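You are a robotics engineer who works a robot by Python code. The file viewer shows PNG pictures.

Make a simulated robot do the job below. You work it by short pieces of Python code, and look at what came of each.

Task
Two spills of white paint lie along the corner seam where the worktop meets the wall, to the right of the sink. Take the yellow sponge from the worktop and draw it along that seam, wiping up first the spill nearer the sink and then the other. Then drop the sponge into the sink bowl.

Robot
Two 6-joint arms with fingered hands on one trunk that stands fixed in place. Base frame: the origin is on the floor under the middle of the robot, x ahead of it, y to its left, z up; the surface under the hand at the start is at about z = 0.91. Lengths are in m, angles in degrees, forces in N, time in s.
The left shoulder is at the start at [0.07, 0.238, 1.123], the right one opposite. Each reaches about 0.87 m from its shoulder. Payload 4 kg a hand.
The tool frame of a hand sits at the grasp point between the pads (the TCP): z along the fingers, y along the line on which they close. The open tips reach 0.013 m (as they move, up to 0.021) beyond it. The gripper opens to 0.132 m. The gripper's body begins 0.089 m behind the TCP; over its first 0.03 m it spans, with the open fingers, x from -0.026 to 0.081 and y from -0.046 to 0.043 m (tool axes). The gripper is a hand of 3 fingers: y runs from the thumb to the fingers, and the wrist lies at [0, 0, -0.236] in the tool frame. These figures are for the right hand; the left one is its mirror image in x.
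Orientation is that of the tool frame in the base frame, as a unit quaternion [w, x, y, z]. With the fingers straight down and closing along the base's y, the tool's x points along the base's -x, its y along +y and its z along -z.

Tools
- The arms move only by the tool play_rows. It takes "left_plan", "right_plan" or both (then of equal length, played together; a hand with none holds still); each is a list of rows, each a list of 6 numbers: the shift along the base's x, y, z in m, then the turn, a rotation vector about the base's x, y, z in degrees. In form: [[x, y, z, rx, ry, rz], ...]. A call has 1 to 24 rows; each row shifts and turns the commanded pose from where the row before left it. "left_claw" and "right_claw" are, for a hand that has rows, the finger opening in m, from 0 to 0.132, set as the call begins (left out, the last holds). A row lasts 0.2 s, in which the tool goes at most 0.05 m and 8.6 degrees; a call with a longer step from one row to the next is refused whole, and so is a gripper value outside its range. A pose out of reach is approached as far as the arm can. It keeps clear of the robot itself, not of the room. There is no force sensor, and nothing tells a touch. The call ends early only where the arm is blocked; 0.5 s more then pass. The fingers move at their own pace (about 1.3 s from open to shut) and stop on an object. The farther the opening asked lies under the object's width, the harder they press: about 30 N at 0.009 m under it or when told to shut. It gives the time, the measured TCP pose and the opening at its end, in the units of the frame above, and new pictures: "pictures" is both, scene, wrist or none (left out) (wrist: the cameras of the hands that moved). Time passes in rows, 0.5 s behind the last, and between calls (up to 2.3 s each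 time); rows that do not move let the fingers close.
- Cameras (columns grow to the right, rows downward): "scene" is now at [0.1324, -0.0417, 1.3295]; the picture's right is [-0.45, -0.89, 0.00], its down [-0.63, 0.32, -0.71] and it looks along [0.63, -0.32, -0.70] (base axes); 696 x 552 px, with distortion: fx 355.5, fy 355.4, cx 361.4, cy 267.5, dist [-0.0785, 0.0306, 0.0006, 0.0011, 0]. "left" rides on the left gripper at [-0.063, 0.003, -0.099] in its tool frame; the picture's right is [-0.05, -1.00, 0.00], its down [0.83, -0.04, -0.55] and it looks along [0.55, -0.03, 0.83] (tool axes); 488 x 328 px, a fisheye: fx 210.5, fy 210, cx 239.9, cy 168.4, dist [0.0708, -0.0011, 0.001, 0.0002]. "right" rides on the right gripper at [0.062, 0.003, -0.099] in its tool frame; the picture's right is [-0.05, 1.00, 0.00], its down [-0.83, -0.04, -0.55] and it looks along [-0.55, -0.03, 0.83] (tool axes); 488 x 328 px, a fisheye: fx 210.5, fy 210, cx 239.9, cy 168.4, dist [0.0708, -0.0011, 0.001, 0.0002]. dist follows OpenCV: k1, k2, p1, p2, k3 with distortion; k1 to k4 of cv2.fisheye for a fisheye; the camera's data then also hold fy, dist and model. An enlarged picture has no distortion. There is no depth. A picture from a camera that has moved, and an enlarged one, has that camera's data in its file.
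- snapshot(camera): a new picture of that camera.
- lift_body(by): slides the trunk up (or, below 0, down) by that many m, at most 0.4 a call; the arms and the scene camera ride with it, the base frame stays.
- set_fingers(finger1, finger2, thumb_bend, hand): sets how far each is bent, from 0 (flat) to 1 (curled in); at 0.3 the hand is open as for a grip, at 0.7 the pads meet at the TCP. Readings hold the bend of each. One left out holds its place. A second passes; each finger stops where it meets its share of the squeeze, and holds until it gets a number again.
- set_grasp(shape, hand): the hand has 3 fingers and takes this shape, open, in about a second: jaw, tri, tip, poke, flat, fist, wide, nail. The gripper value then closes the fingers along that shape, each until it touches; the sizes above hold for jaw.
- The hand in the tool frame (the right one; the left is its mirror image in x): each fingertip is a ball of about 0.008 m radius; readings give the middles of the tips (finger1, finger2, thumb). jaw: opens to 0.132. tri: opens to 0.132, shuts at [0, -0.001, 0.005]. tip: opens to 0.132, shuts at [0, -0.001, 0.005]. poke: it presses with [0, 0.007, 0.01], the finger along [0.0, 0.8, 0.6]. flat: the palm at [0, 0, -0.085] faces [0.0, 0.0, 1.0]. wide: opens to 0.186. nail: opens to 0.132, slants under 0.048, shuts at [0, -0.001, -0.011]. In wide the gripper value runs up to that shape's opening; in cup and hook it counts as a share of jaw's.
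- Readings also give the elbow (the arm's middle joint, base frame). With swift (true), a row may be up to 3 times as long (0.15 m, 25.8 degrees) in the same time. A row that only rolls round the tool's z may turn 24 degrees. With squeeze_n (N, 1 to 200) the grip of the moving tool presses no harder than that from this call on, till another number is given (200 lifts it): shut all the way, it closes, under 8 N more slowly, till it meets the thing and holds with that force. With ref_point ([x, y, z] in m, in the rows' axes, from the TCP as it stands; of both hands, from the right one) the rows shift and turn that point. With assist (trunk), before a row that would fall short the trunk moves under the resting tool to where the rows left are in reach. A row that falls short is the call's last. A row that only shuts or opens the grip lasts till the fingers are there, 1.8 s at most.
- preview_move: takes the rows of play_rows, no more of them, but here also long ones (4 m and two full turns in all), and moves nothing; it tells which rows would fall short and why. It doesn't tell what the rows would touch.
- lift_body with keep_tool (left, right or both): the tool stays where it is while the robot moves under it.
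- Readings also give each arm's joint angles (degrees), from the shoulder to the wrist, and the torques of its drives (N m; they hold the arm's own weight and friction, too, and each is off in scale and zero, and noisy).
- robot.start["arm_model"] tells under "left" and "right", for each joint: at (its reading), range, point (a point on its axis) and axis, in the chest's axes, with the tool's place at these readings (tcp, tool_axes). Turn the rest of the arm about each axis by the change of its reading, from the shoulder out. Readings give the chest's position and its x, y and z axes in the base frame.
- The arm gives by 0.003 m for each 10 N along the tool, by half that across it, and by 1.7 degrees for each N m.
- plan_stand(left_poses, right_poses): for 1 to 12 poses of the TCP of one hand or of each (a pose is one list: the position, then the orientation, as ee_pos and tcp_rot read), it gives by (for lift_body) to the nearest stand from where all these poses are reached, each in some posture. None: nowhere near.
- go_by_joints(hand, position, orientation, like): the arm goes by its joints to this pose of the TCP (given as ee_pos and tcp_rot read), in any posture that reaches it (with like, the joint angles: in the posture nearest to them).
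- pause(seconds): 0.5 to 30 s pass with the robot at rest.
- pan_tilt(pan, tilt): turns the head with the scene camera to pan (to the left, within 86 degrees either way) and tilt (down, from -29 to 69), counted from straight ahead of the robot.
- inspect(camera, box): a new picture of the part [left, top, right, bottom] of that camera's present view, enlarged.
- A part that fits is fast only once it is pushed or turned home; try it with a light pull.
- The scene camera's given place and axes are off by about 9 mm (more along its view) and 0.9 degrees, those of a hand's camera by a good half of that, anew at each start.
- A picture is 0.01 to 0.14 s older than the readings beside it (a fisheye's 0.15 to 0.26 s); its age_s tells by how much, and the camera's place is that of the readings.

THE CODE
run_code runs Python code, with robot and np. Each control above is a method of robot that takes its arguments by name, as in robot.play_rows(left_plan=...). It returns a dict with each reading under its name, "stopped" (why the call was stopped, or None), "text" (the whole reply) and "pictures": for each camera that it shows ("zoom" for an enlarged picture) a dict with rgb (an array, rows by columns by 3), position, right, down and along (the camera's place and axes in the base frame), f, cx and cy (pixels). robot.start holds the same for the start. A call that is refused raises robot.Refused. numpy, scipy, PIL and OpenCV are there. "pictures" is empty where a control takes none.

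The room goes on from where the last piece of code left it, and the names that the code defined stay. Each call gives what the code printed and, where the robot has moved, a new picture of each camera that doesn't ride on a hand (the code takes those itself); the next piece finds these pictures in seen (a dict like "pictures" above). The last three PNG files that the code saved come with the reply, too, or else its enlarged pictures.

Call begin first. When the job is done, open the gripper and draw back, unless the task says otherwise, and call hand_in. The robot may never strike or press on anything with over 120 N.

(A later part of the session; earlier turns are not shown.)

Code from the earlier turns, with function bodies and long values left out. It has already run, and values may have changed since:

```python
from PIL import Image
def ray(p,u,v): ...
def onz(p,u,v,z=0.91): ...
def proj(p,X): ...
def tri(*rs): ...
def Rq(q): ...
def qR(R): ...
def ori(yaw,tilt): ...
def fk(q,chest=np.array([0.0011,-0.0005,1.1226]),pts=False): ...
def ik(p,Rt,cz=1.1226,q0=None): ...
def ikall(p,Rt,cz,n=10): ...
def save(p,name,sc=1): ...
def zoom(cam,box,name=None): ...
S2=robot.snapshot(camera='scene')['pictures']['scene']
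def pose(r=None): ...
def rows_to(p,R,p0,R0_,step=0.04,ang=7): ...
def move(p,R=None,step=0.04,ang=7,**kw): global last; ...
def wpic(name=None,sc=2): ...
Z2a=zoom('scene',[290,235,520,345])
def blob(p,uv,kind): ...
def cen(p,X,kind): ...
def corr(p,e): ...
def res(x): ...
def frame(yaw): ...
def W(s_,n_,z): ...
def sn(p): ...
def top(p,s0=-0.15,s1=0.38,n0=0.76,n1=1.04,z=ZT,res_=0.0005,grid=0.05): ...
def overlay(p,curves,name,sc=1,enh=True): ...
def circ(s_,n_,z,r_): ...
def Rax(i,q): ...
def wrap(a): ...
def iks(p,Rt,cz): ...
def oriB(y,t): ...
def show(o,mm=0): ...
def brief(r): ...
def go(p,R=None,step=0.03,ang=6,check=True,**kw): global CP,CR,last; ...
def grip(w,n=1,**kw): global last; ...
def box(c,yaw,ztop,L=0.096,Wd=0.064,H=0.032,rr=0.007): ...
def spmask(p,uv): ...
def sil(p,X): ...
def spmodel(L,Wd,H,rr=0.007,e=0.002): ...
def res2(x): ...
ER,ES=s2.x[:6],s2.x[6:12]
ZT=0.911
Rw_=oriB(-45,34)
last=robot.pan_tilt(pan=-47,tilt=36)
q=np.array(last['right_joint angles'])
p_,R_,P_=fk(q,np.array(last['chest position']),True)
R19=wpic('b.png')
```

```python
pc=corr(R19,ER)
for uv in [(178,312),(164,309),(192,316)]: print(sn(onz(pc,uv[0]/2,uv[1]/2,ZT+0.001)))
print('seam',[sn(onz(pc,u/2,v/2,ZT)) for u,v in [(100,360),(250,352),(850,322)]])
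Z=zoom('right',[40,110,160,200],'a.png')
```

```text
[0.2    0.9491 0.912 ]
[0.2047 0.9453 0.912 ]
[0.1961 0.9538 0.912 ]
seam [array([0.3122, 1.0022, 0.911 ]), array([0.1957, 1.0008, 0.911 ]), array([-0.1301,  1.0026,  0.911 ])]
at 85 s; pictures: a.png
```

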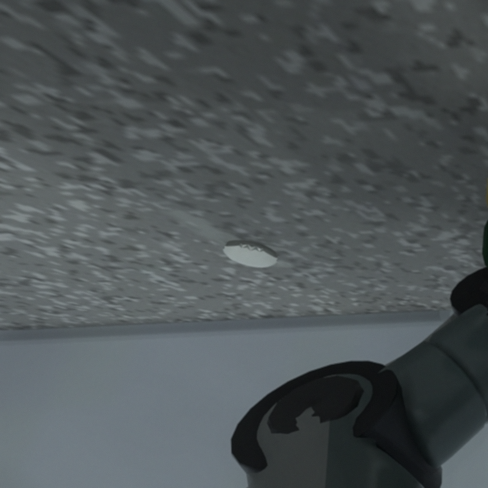

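```python
Ry=oriB(-60,34)
print(show(iks(W(0.188,0.935,0.9325),Ry,1.2358)))
go(W(0.08,0.927,0.952),Rw_,step=0.007)
R20=wpic('a.png')
go(W(0.15,0.935,0.952),Ry,step=0.012,ang=3)
go(W(0.175,0.936,0.950),Ry,step=0.006)
R21=wpic('b.png')
Z=zoom('scene',[380,175,540,302],'c.png')
```

```text
{'dn+': ([35, 54, 51, -155, 69, 121], 9, 1.1), 'dn-': ([35, 54, 51, 25, -69, -59], 45, 1.1)}
t 85.7 stop None pos [0.6029, -0.709, 0.9499] sn [0.075  0.9277] rot [0.27, 0.366, 0.884, -0.111] gap 0.0393 
 q [39.2, 47.7, 0.0, 58.5, 24.2, -73.5, -68.5] tq [12.17, 12.08, -0.85, 4.38, -0.4, 0.18, -0.19] elbow [0.2306, -0.4739, 1.0884] cz 1.2358 right joints allow a turn about the tool's z of: [240.0, -100.0]
 err(s,n,z) mm [-4.976   0.6534 -2.1   ] rot err [ 0.102  -0.0107  0.0426]
t 87.2 stop None pos [0.5592, -0.7644, 0.9509] sn [0.1451 0.9359] rot [0.253, 0.479, 0.828, -0.145] gap 0.0392 
 q [39.9, 50.7, 0.0, 53.6, 19.9, -74.1, -57.6] tq [11.25, 13.32, -0.92, 4.62, -0.35, 0.09, -0.11] elbow [0.2226, -0.4861, 1.0966] cz 1.2348 right joints allow a turn about the tool's z of: [230.0, -110.0]
 err(s,n,z) mm [-4.9017  0.9265 -1.1   ] rot err [ 0.1451 -0.0654 -0.0595]
t 88.8 stop None pos [0.5413, -0.7834, 0.9471] sn [0.1712 0.9367] rot [0.254, 0.478, 0.828, -0.145] gap 0.0392 
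 q [38.0, 53.4, 0.0, 52.7, 23.3, -72.2, -58.9] tq [10.54, 14.25, -0.83, 4.46, -0.32, 0.12, -0.12] elbow [0.2111, -0.4918, 1.1072] cz 1.2348 right joints allow a turn about the tool's z of: [230.0, -110.0]
 err(s,n,z) mm [-3.8094  0.7044 -2.9   ] rot err [ 0.0613 -0.1436  0.0522]
at 89 s; pictures: scene, a.png, b.png, c.png
```

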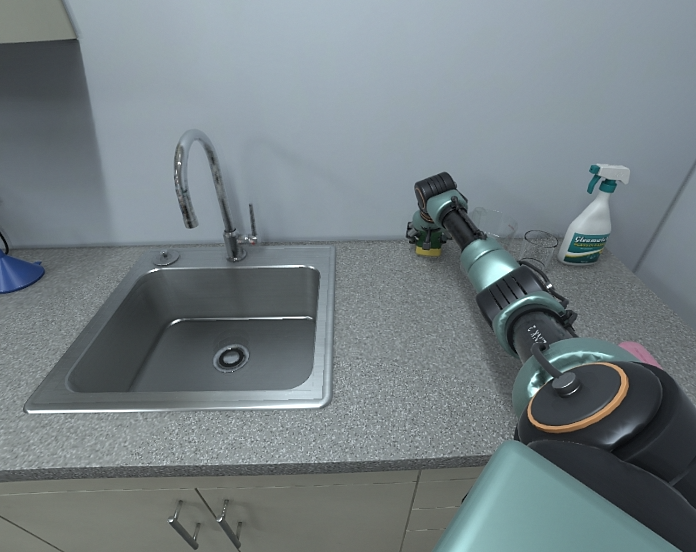

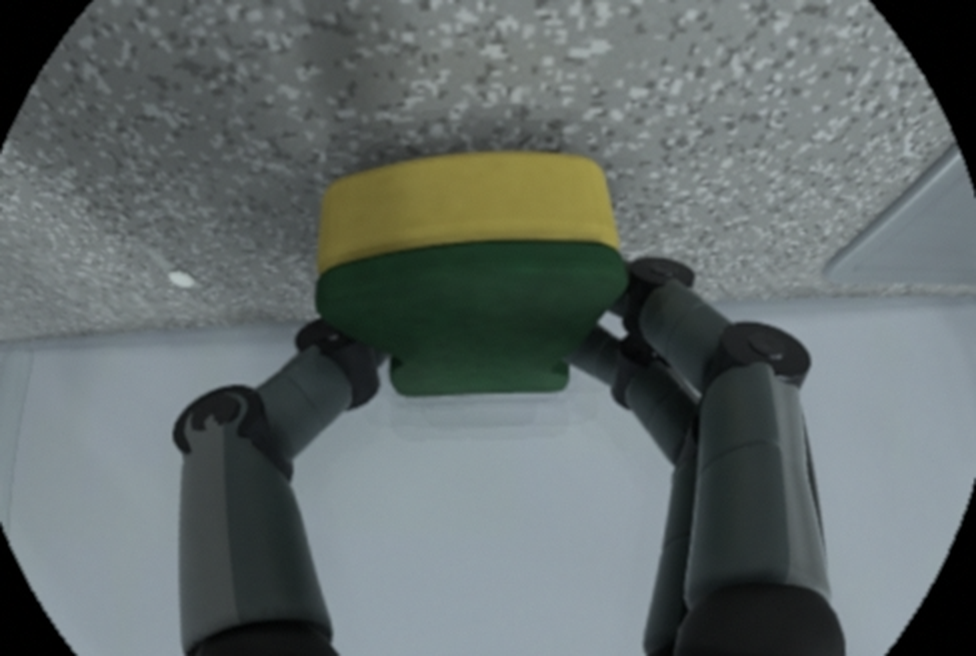

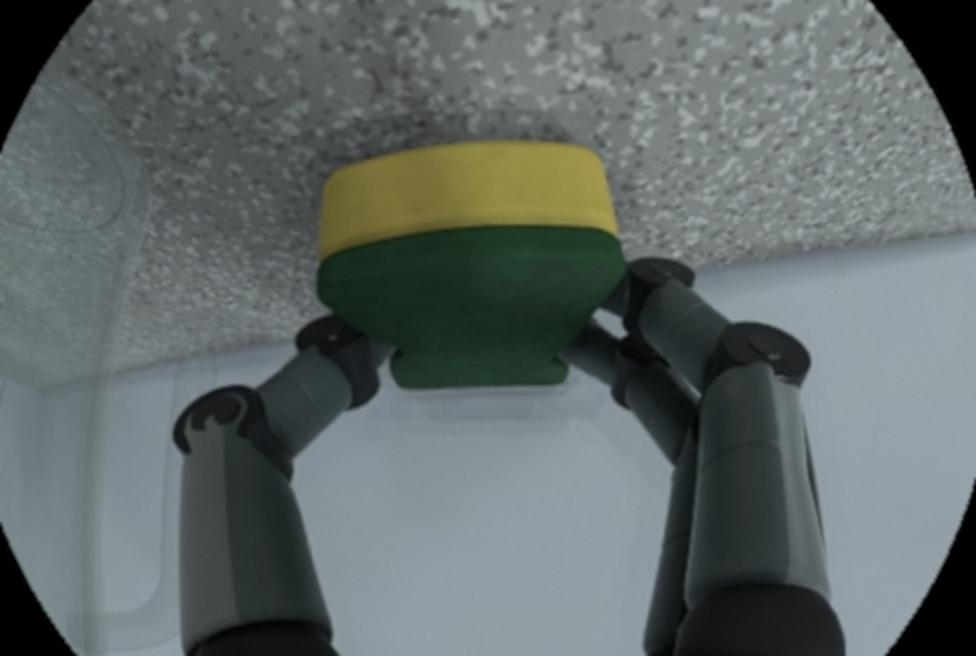

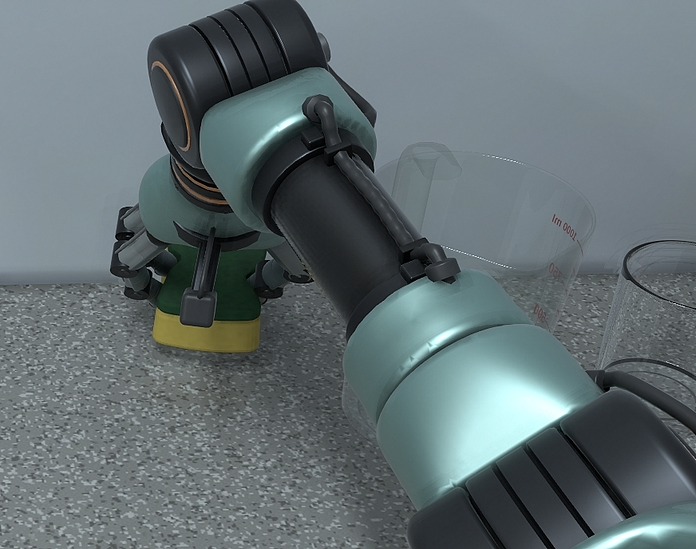

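```python
go(W(0.193,0.936,0.947),Ry,step=0.005)
R22=wpic('a.png')
go(W(0.193,0.936,0.9325),Ry,step=0.004)
last=robot.pause(seconds=1.5)
go(W(0.165,0.937,0.9325),Ry,step=0.003)
go(W(0.13,0.944,0.9325),Rw_,step=0.004,ang=1.5)
go(W(0.07,0.944,0.9325),Rw_,step=0.005)
R23=wpic('b.png')
Z=zoom('right',[20,90,180,200],'c.png')
```

```text
t 90.3 stop None pos [0.5289, -0.7958, 0.946] sn [0.1887 0.9367] rot [0.254, 0.478, 0.828, -0.144] gap 0.0392 
 q [36.4, 55.4, 0.0, 51.9, 26.0, -70.8, -59.8] tq [9.86, 14.31, -0.82, 4.39, -0.38, 0.11, -0.13] elbow [0.2037, -0.5013, 1.1085] cz 1.2348 right joints allow a turn about the tool's z of: [230.0, -110.0]
 err(s,n,z) mm [-4.2732  0.7044 -1.    ] rot err [ 0.1562 -0.1984  0.0812]
t 91.9 stop None pos [0.5288, -0.7965, 0.9334] sn [0.1893 0.9371] rot [0.254, 0.478, 0.828, -0.146] gap 0.0393 
 q [35.8, 54.7, 0.0, 50.6, 25.7, -68.8, -59.8] tq [8.11, 13.49, -0.89, 3.35, -0.06, -0.25, -0.11] elbow [0.2026, -0.5008, 1.1043] cz 1.236 right joints allow a turn about the tool's z of: [230.0, -110.0]
 err(s,n,z) mm [-3.7075  1.1286  0.9   ] rot err [-0.0336 -0.0888  0.0231]
t 95.7 stop None pos [0.549, -0.7774, 0.9316] sn [0.1615 0.9379] rot [0.254, 0.478, 0.828, -0.147] gap 0.0393 
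 q [39.0, 51.1, 0.0, 50.2, 20.7, -70.2, -58.8] tq [10.28, 10.76, -0.92, 3.86, 0.12, -0.13, -0.11] elbow [0.2182, -0.4867, 1.0971] cz 1.236 right joints allow a turn about the tool's z of: [230.0, -110.0]
 err(s,n,z) mm [-3.4968  0.9064 -0.9   ] rot err [-0.1285 -0.034  -0.0059]
t 98.1 stop None pos [0.5789, -0.7576, 0.9325] sn [0.1264 0.945 ] rot [0.269, 0.366, 0.883, -0.115] gap 0.0393 
 q [40.5, 50.5, 0.0, 48.6, 27.9, -66.7, -75.1] tq [10.67, 10.52, -0.88, 3.91, 0.11, 0.08, -0.18] elbow [0.2262, -0.4858, 1.1006] cz 1.236 right joints allow a turn about the tool's z of: [240.0, -90.0]
 err(s,n,z) mm [-3.64    1.0482 -0.    ] rot err [-0.274   0.2274 -0.136 ]
t 100.9 stop None pos [0.6212, -0.7172, 0.9308] sn [0.0679 0.9464] rot [0.269, 0.364, 0.884, -0.114] gap 0.0396 
 q [45.6, 43.8, 0.0, 47.6, 19.3, -68.2, -72.4] tq [11.49, 8.94, -0.86, 4.59, 0.25, -0.01, -0.11] elbow [0.2563, -0.4607, 1.0959] cz 1.236 right joints allow a turn about the tool's z of: [240.0, -100.0]
 err(s,n,z) mm [-2.1177  2.3917 -1.7   ] rot err [-0.2218  0.2421  0.1395]
at 101 s; pictures: scene, a.png, b.png, c.png
```

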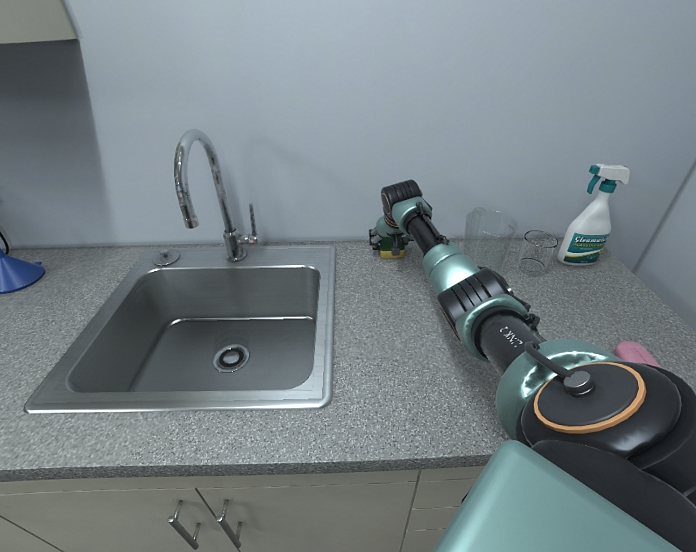

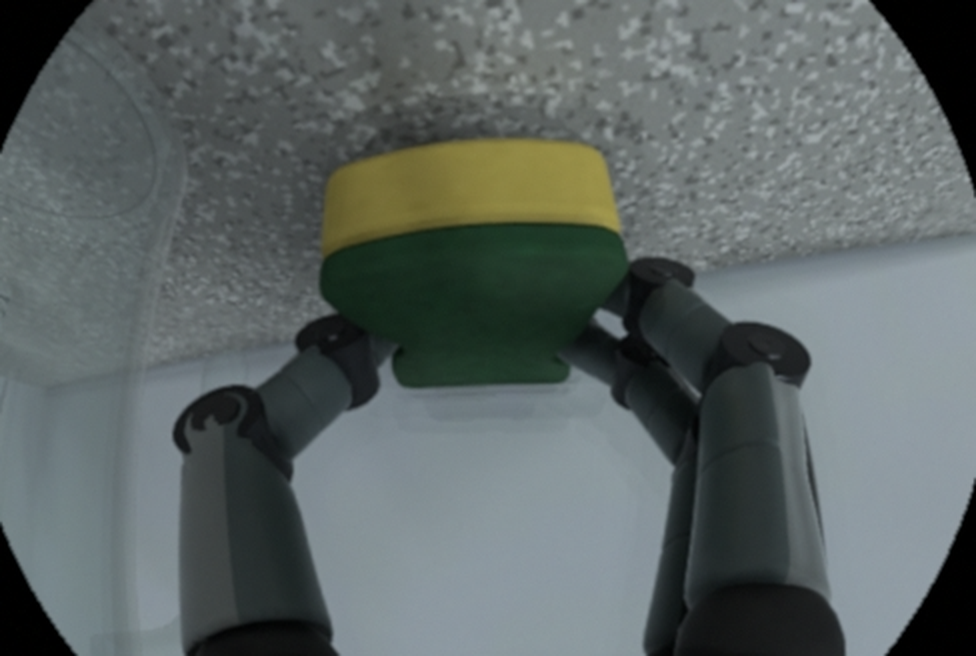

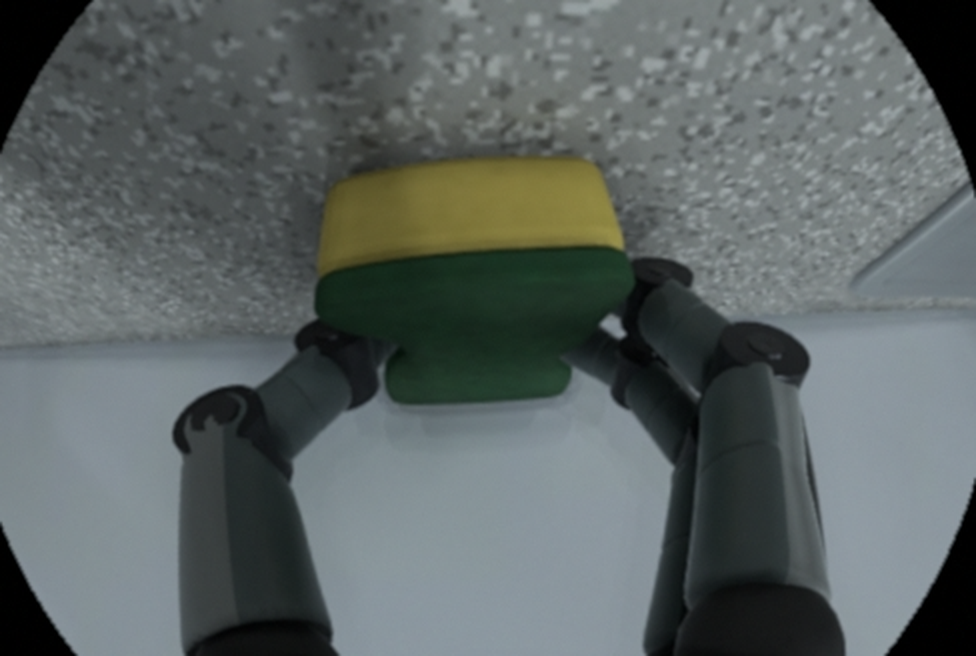

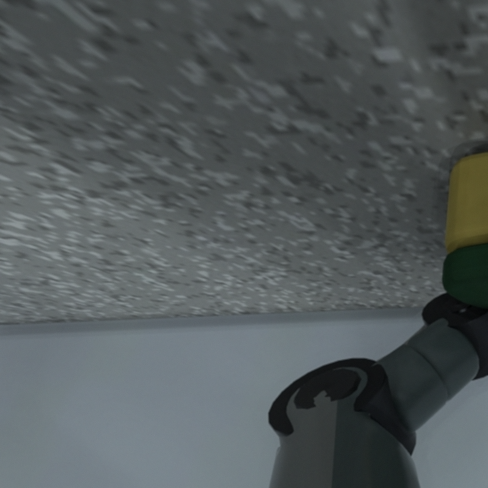

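```python
go(W(0.07,0.935,0.96),Rw_,step=0.008)
go(W(0.03,0.86,1.01),Rw_,step=0.02)
R24=wpic('a.png')
go(W(-0.03,0.80,1.01),Rw_,step=0.02)
last=robot.lift_body(by=0.12,keep_tool='right'); brief(last)
for p_,y,t in ((W(-0.12,0.74,1.01),-35,34),(W(-0.25,0.68,1.01),-25,30),(W(-0.25,0.68,0.90),-25,30),(W(-0.25,0.68,0.85),-25,25)):
    print(sn(p_),show(iks(p_,oriB(y,t),last['chest position'][2])))
overlay(corr(S2,ES),[np.array([W(s_,n_,ZT) for s_ in np.arange(-0.6,-0.05,0.05) for n_ in np.arange(0.45,1.0,0.05)])],'b.png',1.5,False)
top(corr(S2,ES),-0.65,-0.05,0.42,1.02,z=ZT+0.003,res_=0.001).save('b.png')
```

```text
t 102.0 stop None pos [0.6168, -0.7062, 0.9588] sn [0.0632 0.9355] rot [0.269, 0.365, 0.884, -0.113] gap 0.0396 
 q [43.9, 45.4, 0.0, 54.6, 20.8, -73.7, -70.4] tq [13.05, 11.24, -0.87, 4.69, -0.4, 0.33, -0.2] elbow [0.2491, -0.4665, 1.0944] cz 1.2346 right joints allow a turn about the tool's z of: [240.0, -100.0]
 err(s,n,z) mm [-6.7847  0.5023 -1.2   ] rot err [-0.0895  0.1872  0.0691]
t 103.6 stop None pos [0.5916, -0.627, 1.0091] sn [0.025  0.8617] rot [0.268, 0.365, 0.884, -0.113] gap 0.0396 
 q [33.9, 48.3, 0.0, 82.0, 24.4, -90.5, -57.1] tq [11.68, 11.49, -0.83, 3.76, -0.39, 0.2, -0.19] elbow [0.2143, -0.4757, 1.0737] cz 1.2347 right joints allow a turn about the tool's z of: [230.0, -110.0]
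 err(s,n,z) mm [-4.9684  1.6803 -0.9   ] rot err [-0.0476  0.2886  0.0563]
t 105.1 stop None pos [0.593, -0.5427, 1.0082] sn [-0.0356  0.8031] rot [0.269, 0.365, 0.884, -0.114] gap 0.0396 
 q [31.7, 40.0, 0.0, 94.4, 16.6, -99.9, -51.7] tq [11.94, 10.33, -0.86, 3.67, -0.37, 0.11, -0.19] elbow [0.226, -0.443, 1.0436] cz 1.236 right joints allow a turn about the tool's z of: [220.0, -120.0]
 err(s,n,z) mm [-5.5675  3.0612 -1.8   ] rot err [-0.1907  0.2292  0.0382]
t 107.4 stop None pos [0.5913, -0.5416, 1.0065] sn [-0.0351  0.8011] rot [0.268, 0.366, 0.884, -0.114] gap 0.0396 
 q [21.1, 35.5, 0.0, 88.1, 12.2, -84.2, -49.1] tq [11.25, 11.05, -0.82, 4.93, -0.38, 0.04, -0.16] elbow [0.1918, -0.4262, 1.1211] cz 1.3543
[-0.12  0.74  1.01] {'dn-': ([21, 23, 96, 4, -88, -57], 26, 1.09)}
[-0.25  0.68  1.01] {'dn-': ([30, 2, 88, -10, -90, -68], 24, 1.09)}
[-0.25  0.68  0.9 ] {'dn-': ([25, 2, 75, -11, -73, -65], 25, 1.08)}
[-0.25  0.68  0.85] {'dn-': ([29, 3, 62, -8, -68, -64], 25, 1.09)}
at 107 s; pictures: scene, a.png, b.png
```

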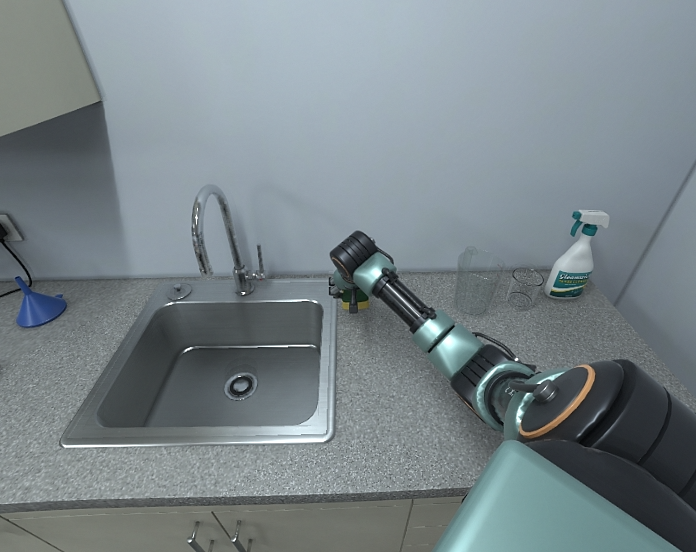

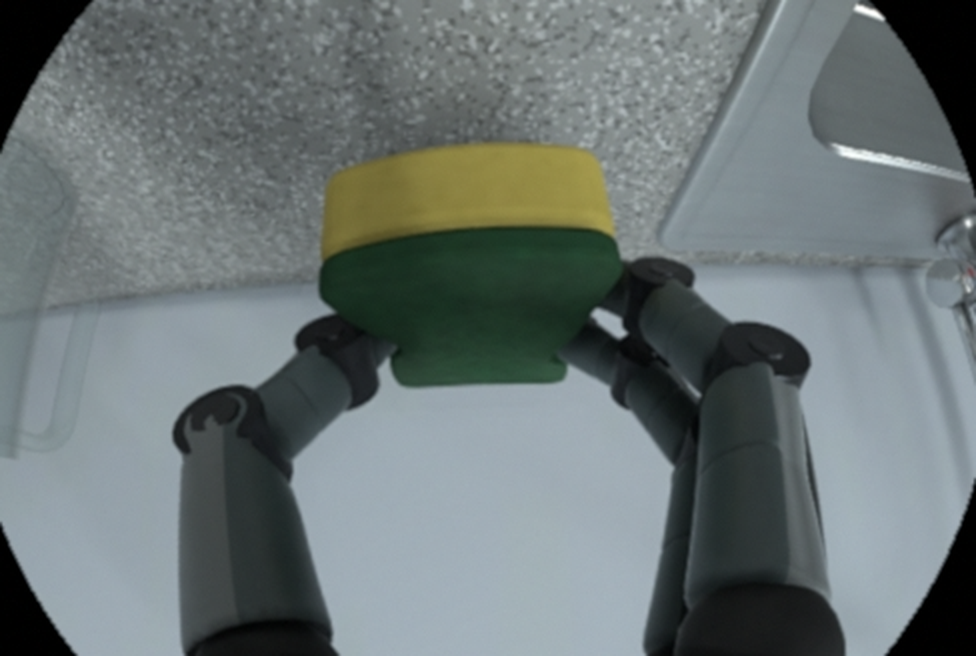

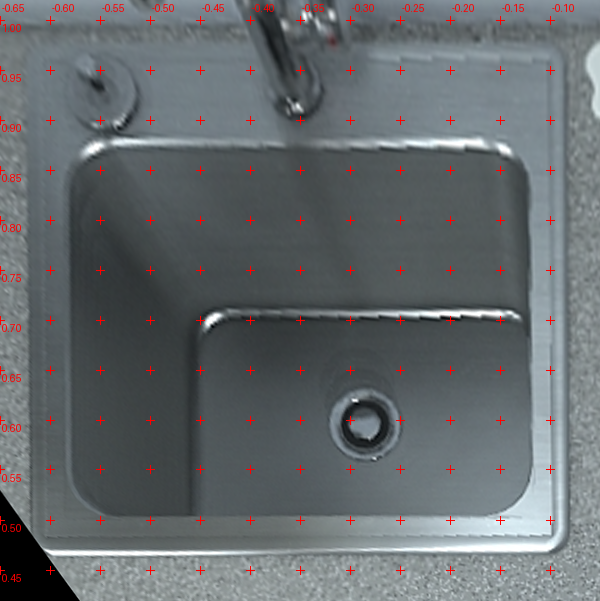

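```python
go(W(-0.12,0.74,1.01),oriB(-35,34),step=0.02)
go(W(-0.245,0.68,1.0),oriB(-25,30),step=0.02)
Za=zoom('scene',[315,245,431,337],'a.png'); Zb=zoom('scene',[385,240,501,332],'b.png')
Zc=zoom('scene',[320,235,530,345])
im1=top(corr(Zc,ES),-0.11,0.38,0.78,1.03); im2=top(corr(Z2a,ES),-0.11,0.38,0.78,1.03)
im=Image.new('RGB',(im1.width,im1.height*2)); im.paste(im2,(0,0)); im.paste(im1,(0,im1.height)); im.save('c.png')
```

```text
t 109.1 stop None pos [0.6136, -0.4339, 1.0082] sn [-0.1271  0.7407] rot [0.278, 0.288, 0.912, -0.087] gap 0.0398 
 q [21.9, 22.1, 0.0, 95.2, 3.5, -88.5, -57.2] tq [11.6, 7.45, -0.79, 4.8, -0.32, 0.14, -0.16] elbow [0.2074, -0.3593, 1.0924] cz 1.3542 right joints allow a turn about the tool's z of: [230.0, -110.0]
 err(s,n,z) mm [-7.0671  0.6944 -1.8   ] rot err [ 0.137   0.0518 -0.0259]
t 111.5 stop None pos [0.6601, -0.303, 0.9987] sn [-0.2525  0.681 ] rot [0.253, 0.209, 0.943, -0.056] gap 0.0398 
 q [29.4, 2.5, 0.0, 87.1, -9.6, -88.7, -67.9] tq [12.76, 2.72, -0.86, 5.75, -0.21, 0.13, -0.16] elbow [0.2559, -0.2498, 1.0899] cz 1.3538 right joints allow a turn about the tool's z of: [240.0, -100.0]
 err(s,n,z) mm [-7.5078  1.0145 -1.3   ] rot err [-0.0076 -0.035   0.0088]
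at 112 s; pictures: scene, a.png, b.png, c.png
```

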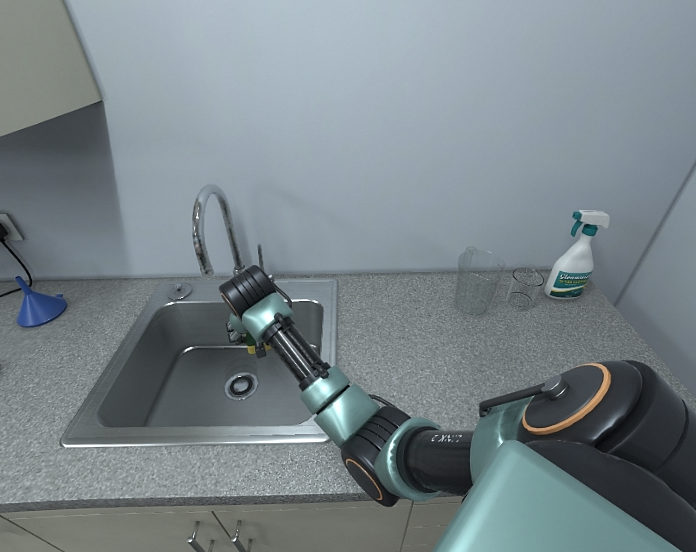

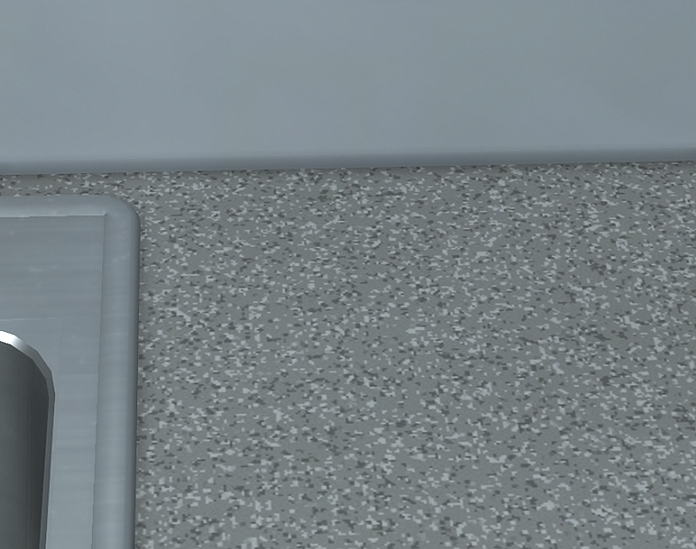

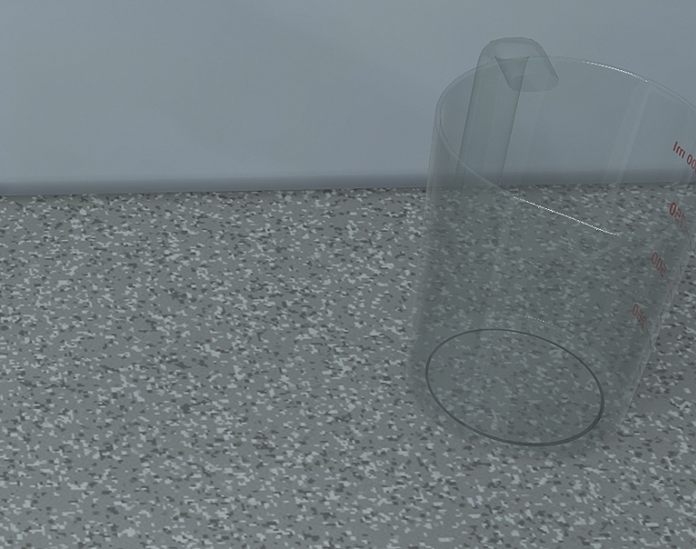

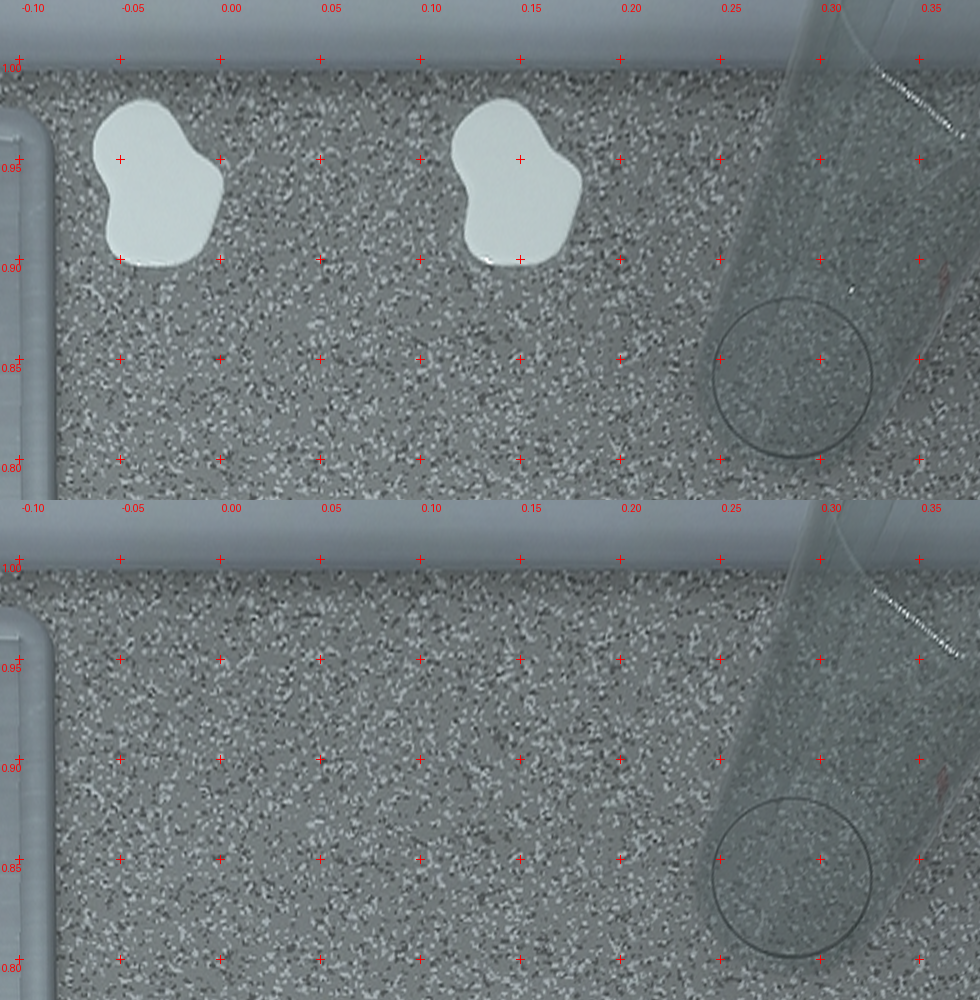

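```python
go(W(-0.245,0.69,0.86),oriB(-25,27),step=0.02)
R25=wpic('a.png')
grip(0.11,n=6)
last=robot.pause(seconds=1)
go(W(-0.245,0.68,1.0),oriB(-25,30),step=0.025)
R26=wpic('b.png')
go(W(-0.12,0.70,1.04),oriB(-35,34),step=0.025)
go(W(0.02,0.68,1.07),oriB(-45,36),step=0.025)
last=robot.pause(seconds=2)
Z=zoom('scene',[120,270,360,460],'c.png')
```

```text
t 113.7 stop None pos [0.6673, -0.3125, 0.8576] sn [-0.2509  0.6928] rot [0.23, 0.211, 0.949, -0.05] gap 0.0398 
 q [28.8, 3.5, 0.0, 63.2, -8.2, -67.0, -64.4] tq [12.94, 3.2, -0.79, 6.05, -0.23, 0.04, -0.18] elbow [0.2509, -0.2595, 1.0879] cz 1.3538 right joints allow a turn about the tool's z of: [230.0, -100.0]
 err(s,n,z) mm [-5.8815  2.8232 -2.4   ] rot err [ 0.0192 -0.2513 -0.0407]
gap 0.1075 [[0.0109, 0.0628, 0.0053], [-0.0121, 0.0633, 0.0048], [0.0005, -0.0639, 0.0042]] [0.37, 0.37, 0.38] None
t 118.7 stop None pos [0.6586, -0.305, 0.9979] sn [-0.25    0.6814] rot [0.252, 0.207, 0.944, -0.054] gap 0.1075 
 q [29.3, 2.8, 0.0, 87.3, -9.2, -88.9, -68.0] tq [12.6, 1.87, -0.84, 5.39, -0.37, 0.08, -0.19] elbow [0.2537, -0.2534, 1.0908] cz 1.3538 right joints allow a turn about the tool's z of: [240.0, -100.0]
 err(s,n,z) mm [-5.033   1.3681 -2.1   ] rot err [0.1809 0.0669 0.3004]
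t 120.4 stop None pos [0.5853, -0.4094, 1.0384] sn [-0.1244  0.7034] rot [0.277, 0.288, 0.913, -0.084] gap 0.1075 
 q [19.5, 21.6, 0.0, 105.5, 3.1, -96.6, -56.0] tq [10.25, 7.16, -0.86, 5.05, -0.3, 0.07, -0.13] elbow [0.1983, -0.3556, 1.0828] cz 1.3535 right joints allow a turn about the tool's z of: [220.0, -110.0]
 err(s,n,z) mm [-4.3801  3.3591 -1.6   ] rot err [0.4935 0.0893 0.0928]
t 122.6 stop None pos [0.4708, -0.4926, 1.0667] sn [0.0154 0.6812] rot [0.283, 0.365, 0.879, -0.117] gap 0.1075 
 q [-5.4, 67.1, 0.0, 123.8, 33.2, -88.5, -15.8] tq [6.04, 12.56, -0.83, 2.0, -0.64, -0.19, -0.19] elbow [0.09, -0.5355, 1.2292] cz 1.3537 right joints allow a turn about the tool's z of: [180.0, -150.0]
 err(s,n,z) mm [-4.5851  1.2267 -3.3   ] rot err [ 0.2693  0.1957 -0.084 ]
at 125 s; pictures: scene, a.png, b.png, c.png
```

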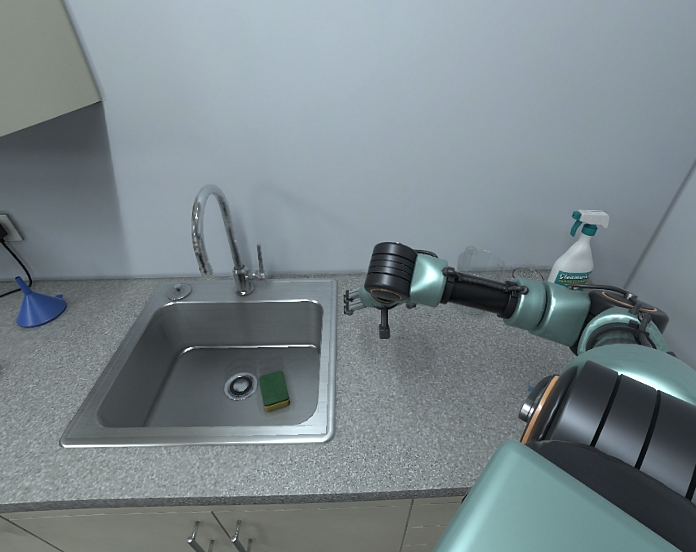

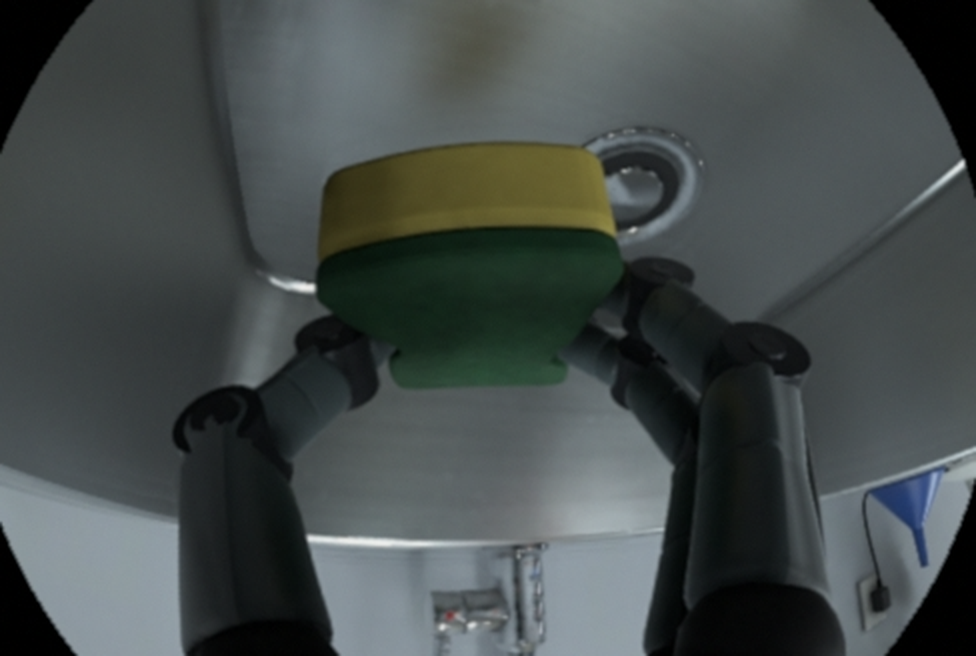

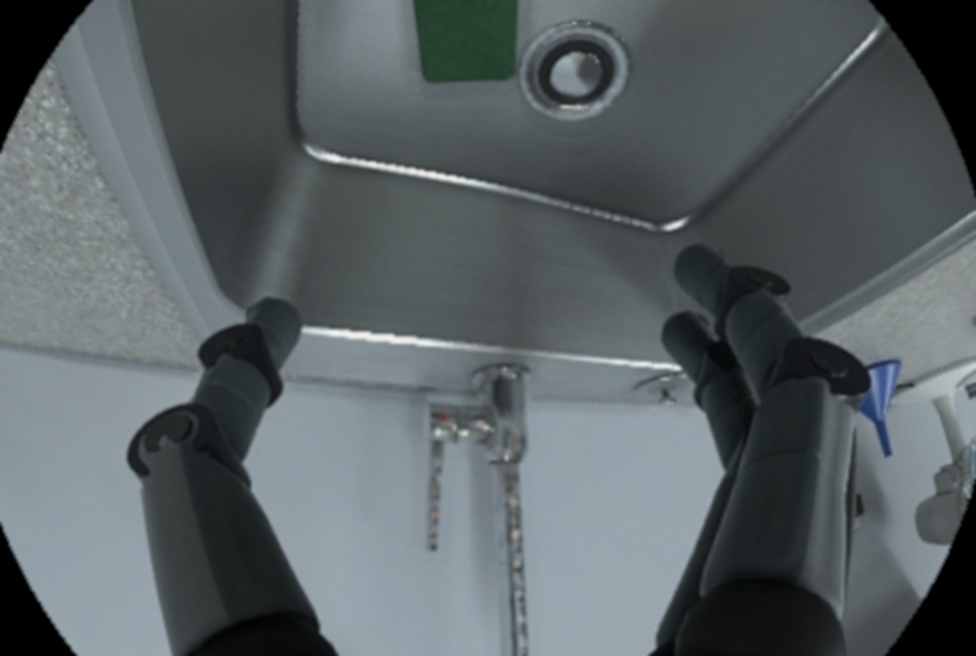

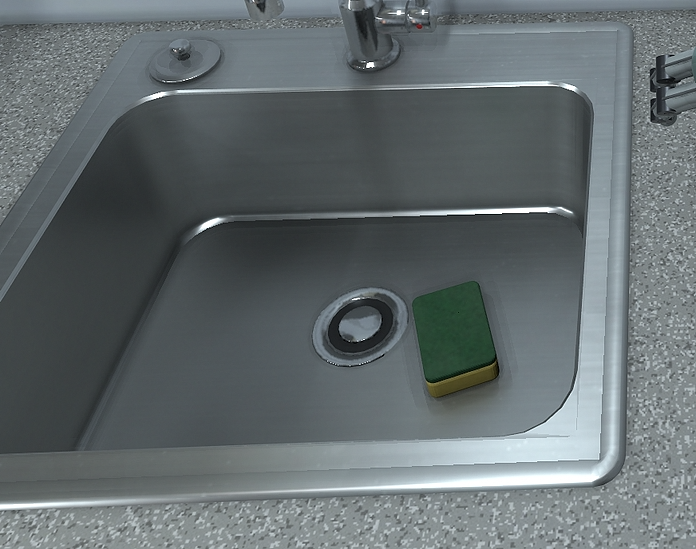

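```python
last=robot.lift_body(by=0.08); brief(last)
R27=wpic('a.png')
```

```text
t 126.2 stop None pos [0.4698, -0.4922, 1.1468] sn [0.0158 0.6802] rot [0.283, 0.365, 0.879, -0.118] gap 0.1075 
 q [-5.6, 66.9, 0.0, 123.7, 33.0, -88.4, -15.9] tq [6.26, 13.33, -0.83, 2.32, -0.55, -0.22, -0.12] elbow [0.0883, -0.5318, 1.3067] cz 1.4356
at 126 s; pictures: scene, a.png
```

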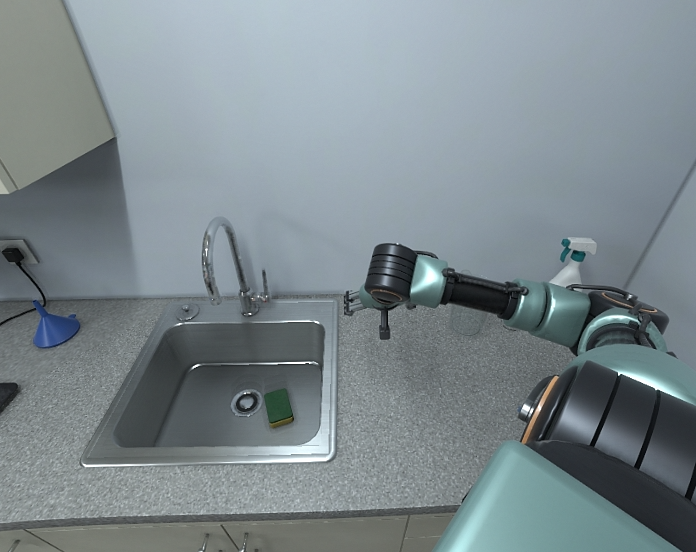

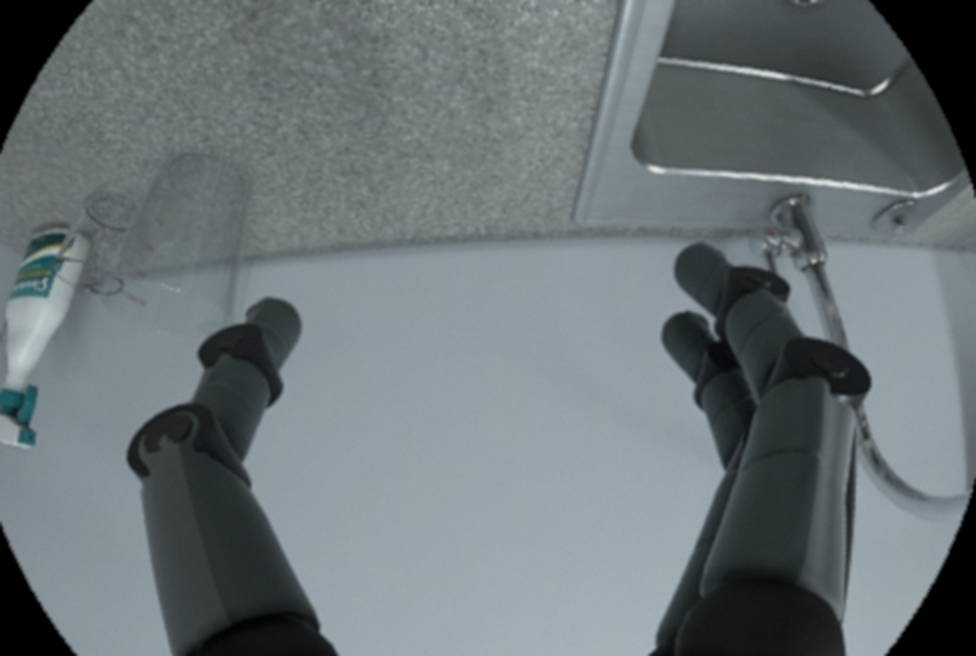

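Request:
hand_in()

```text
Handed in.
```

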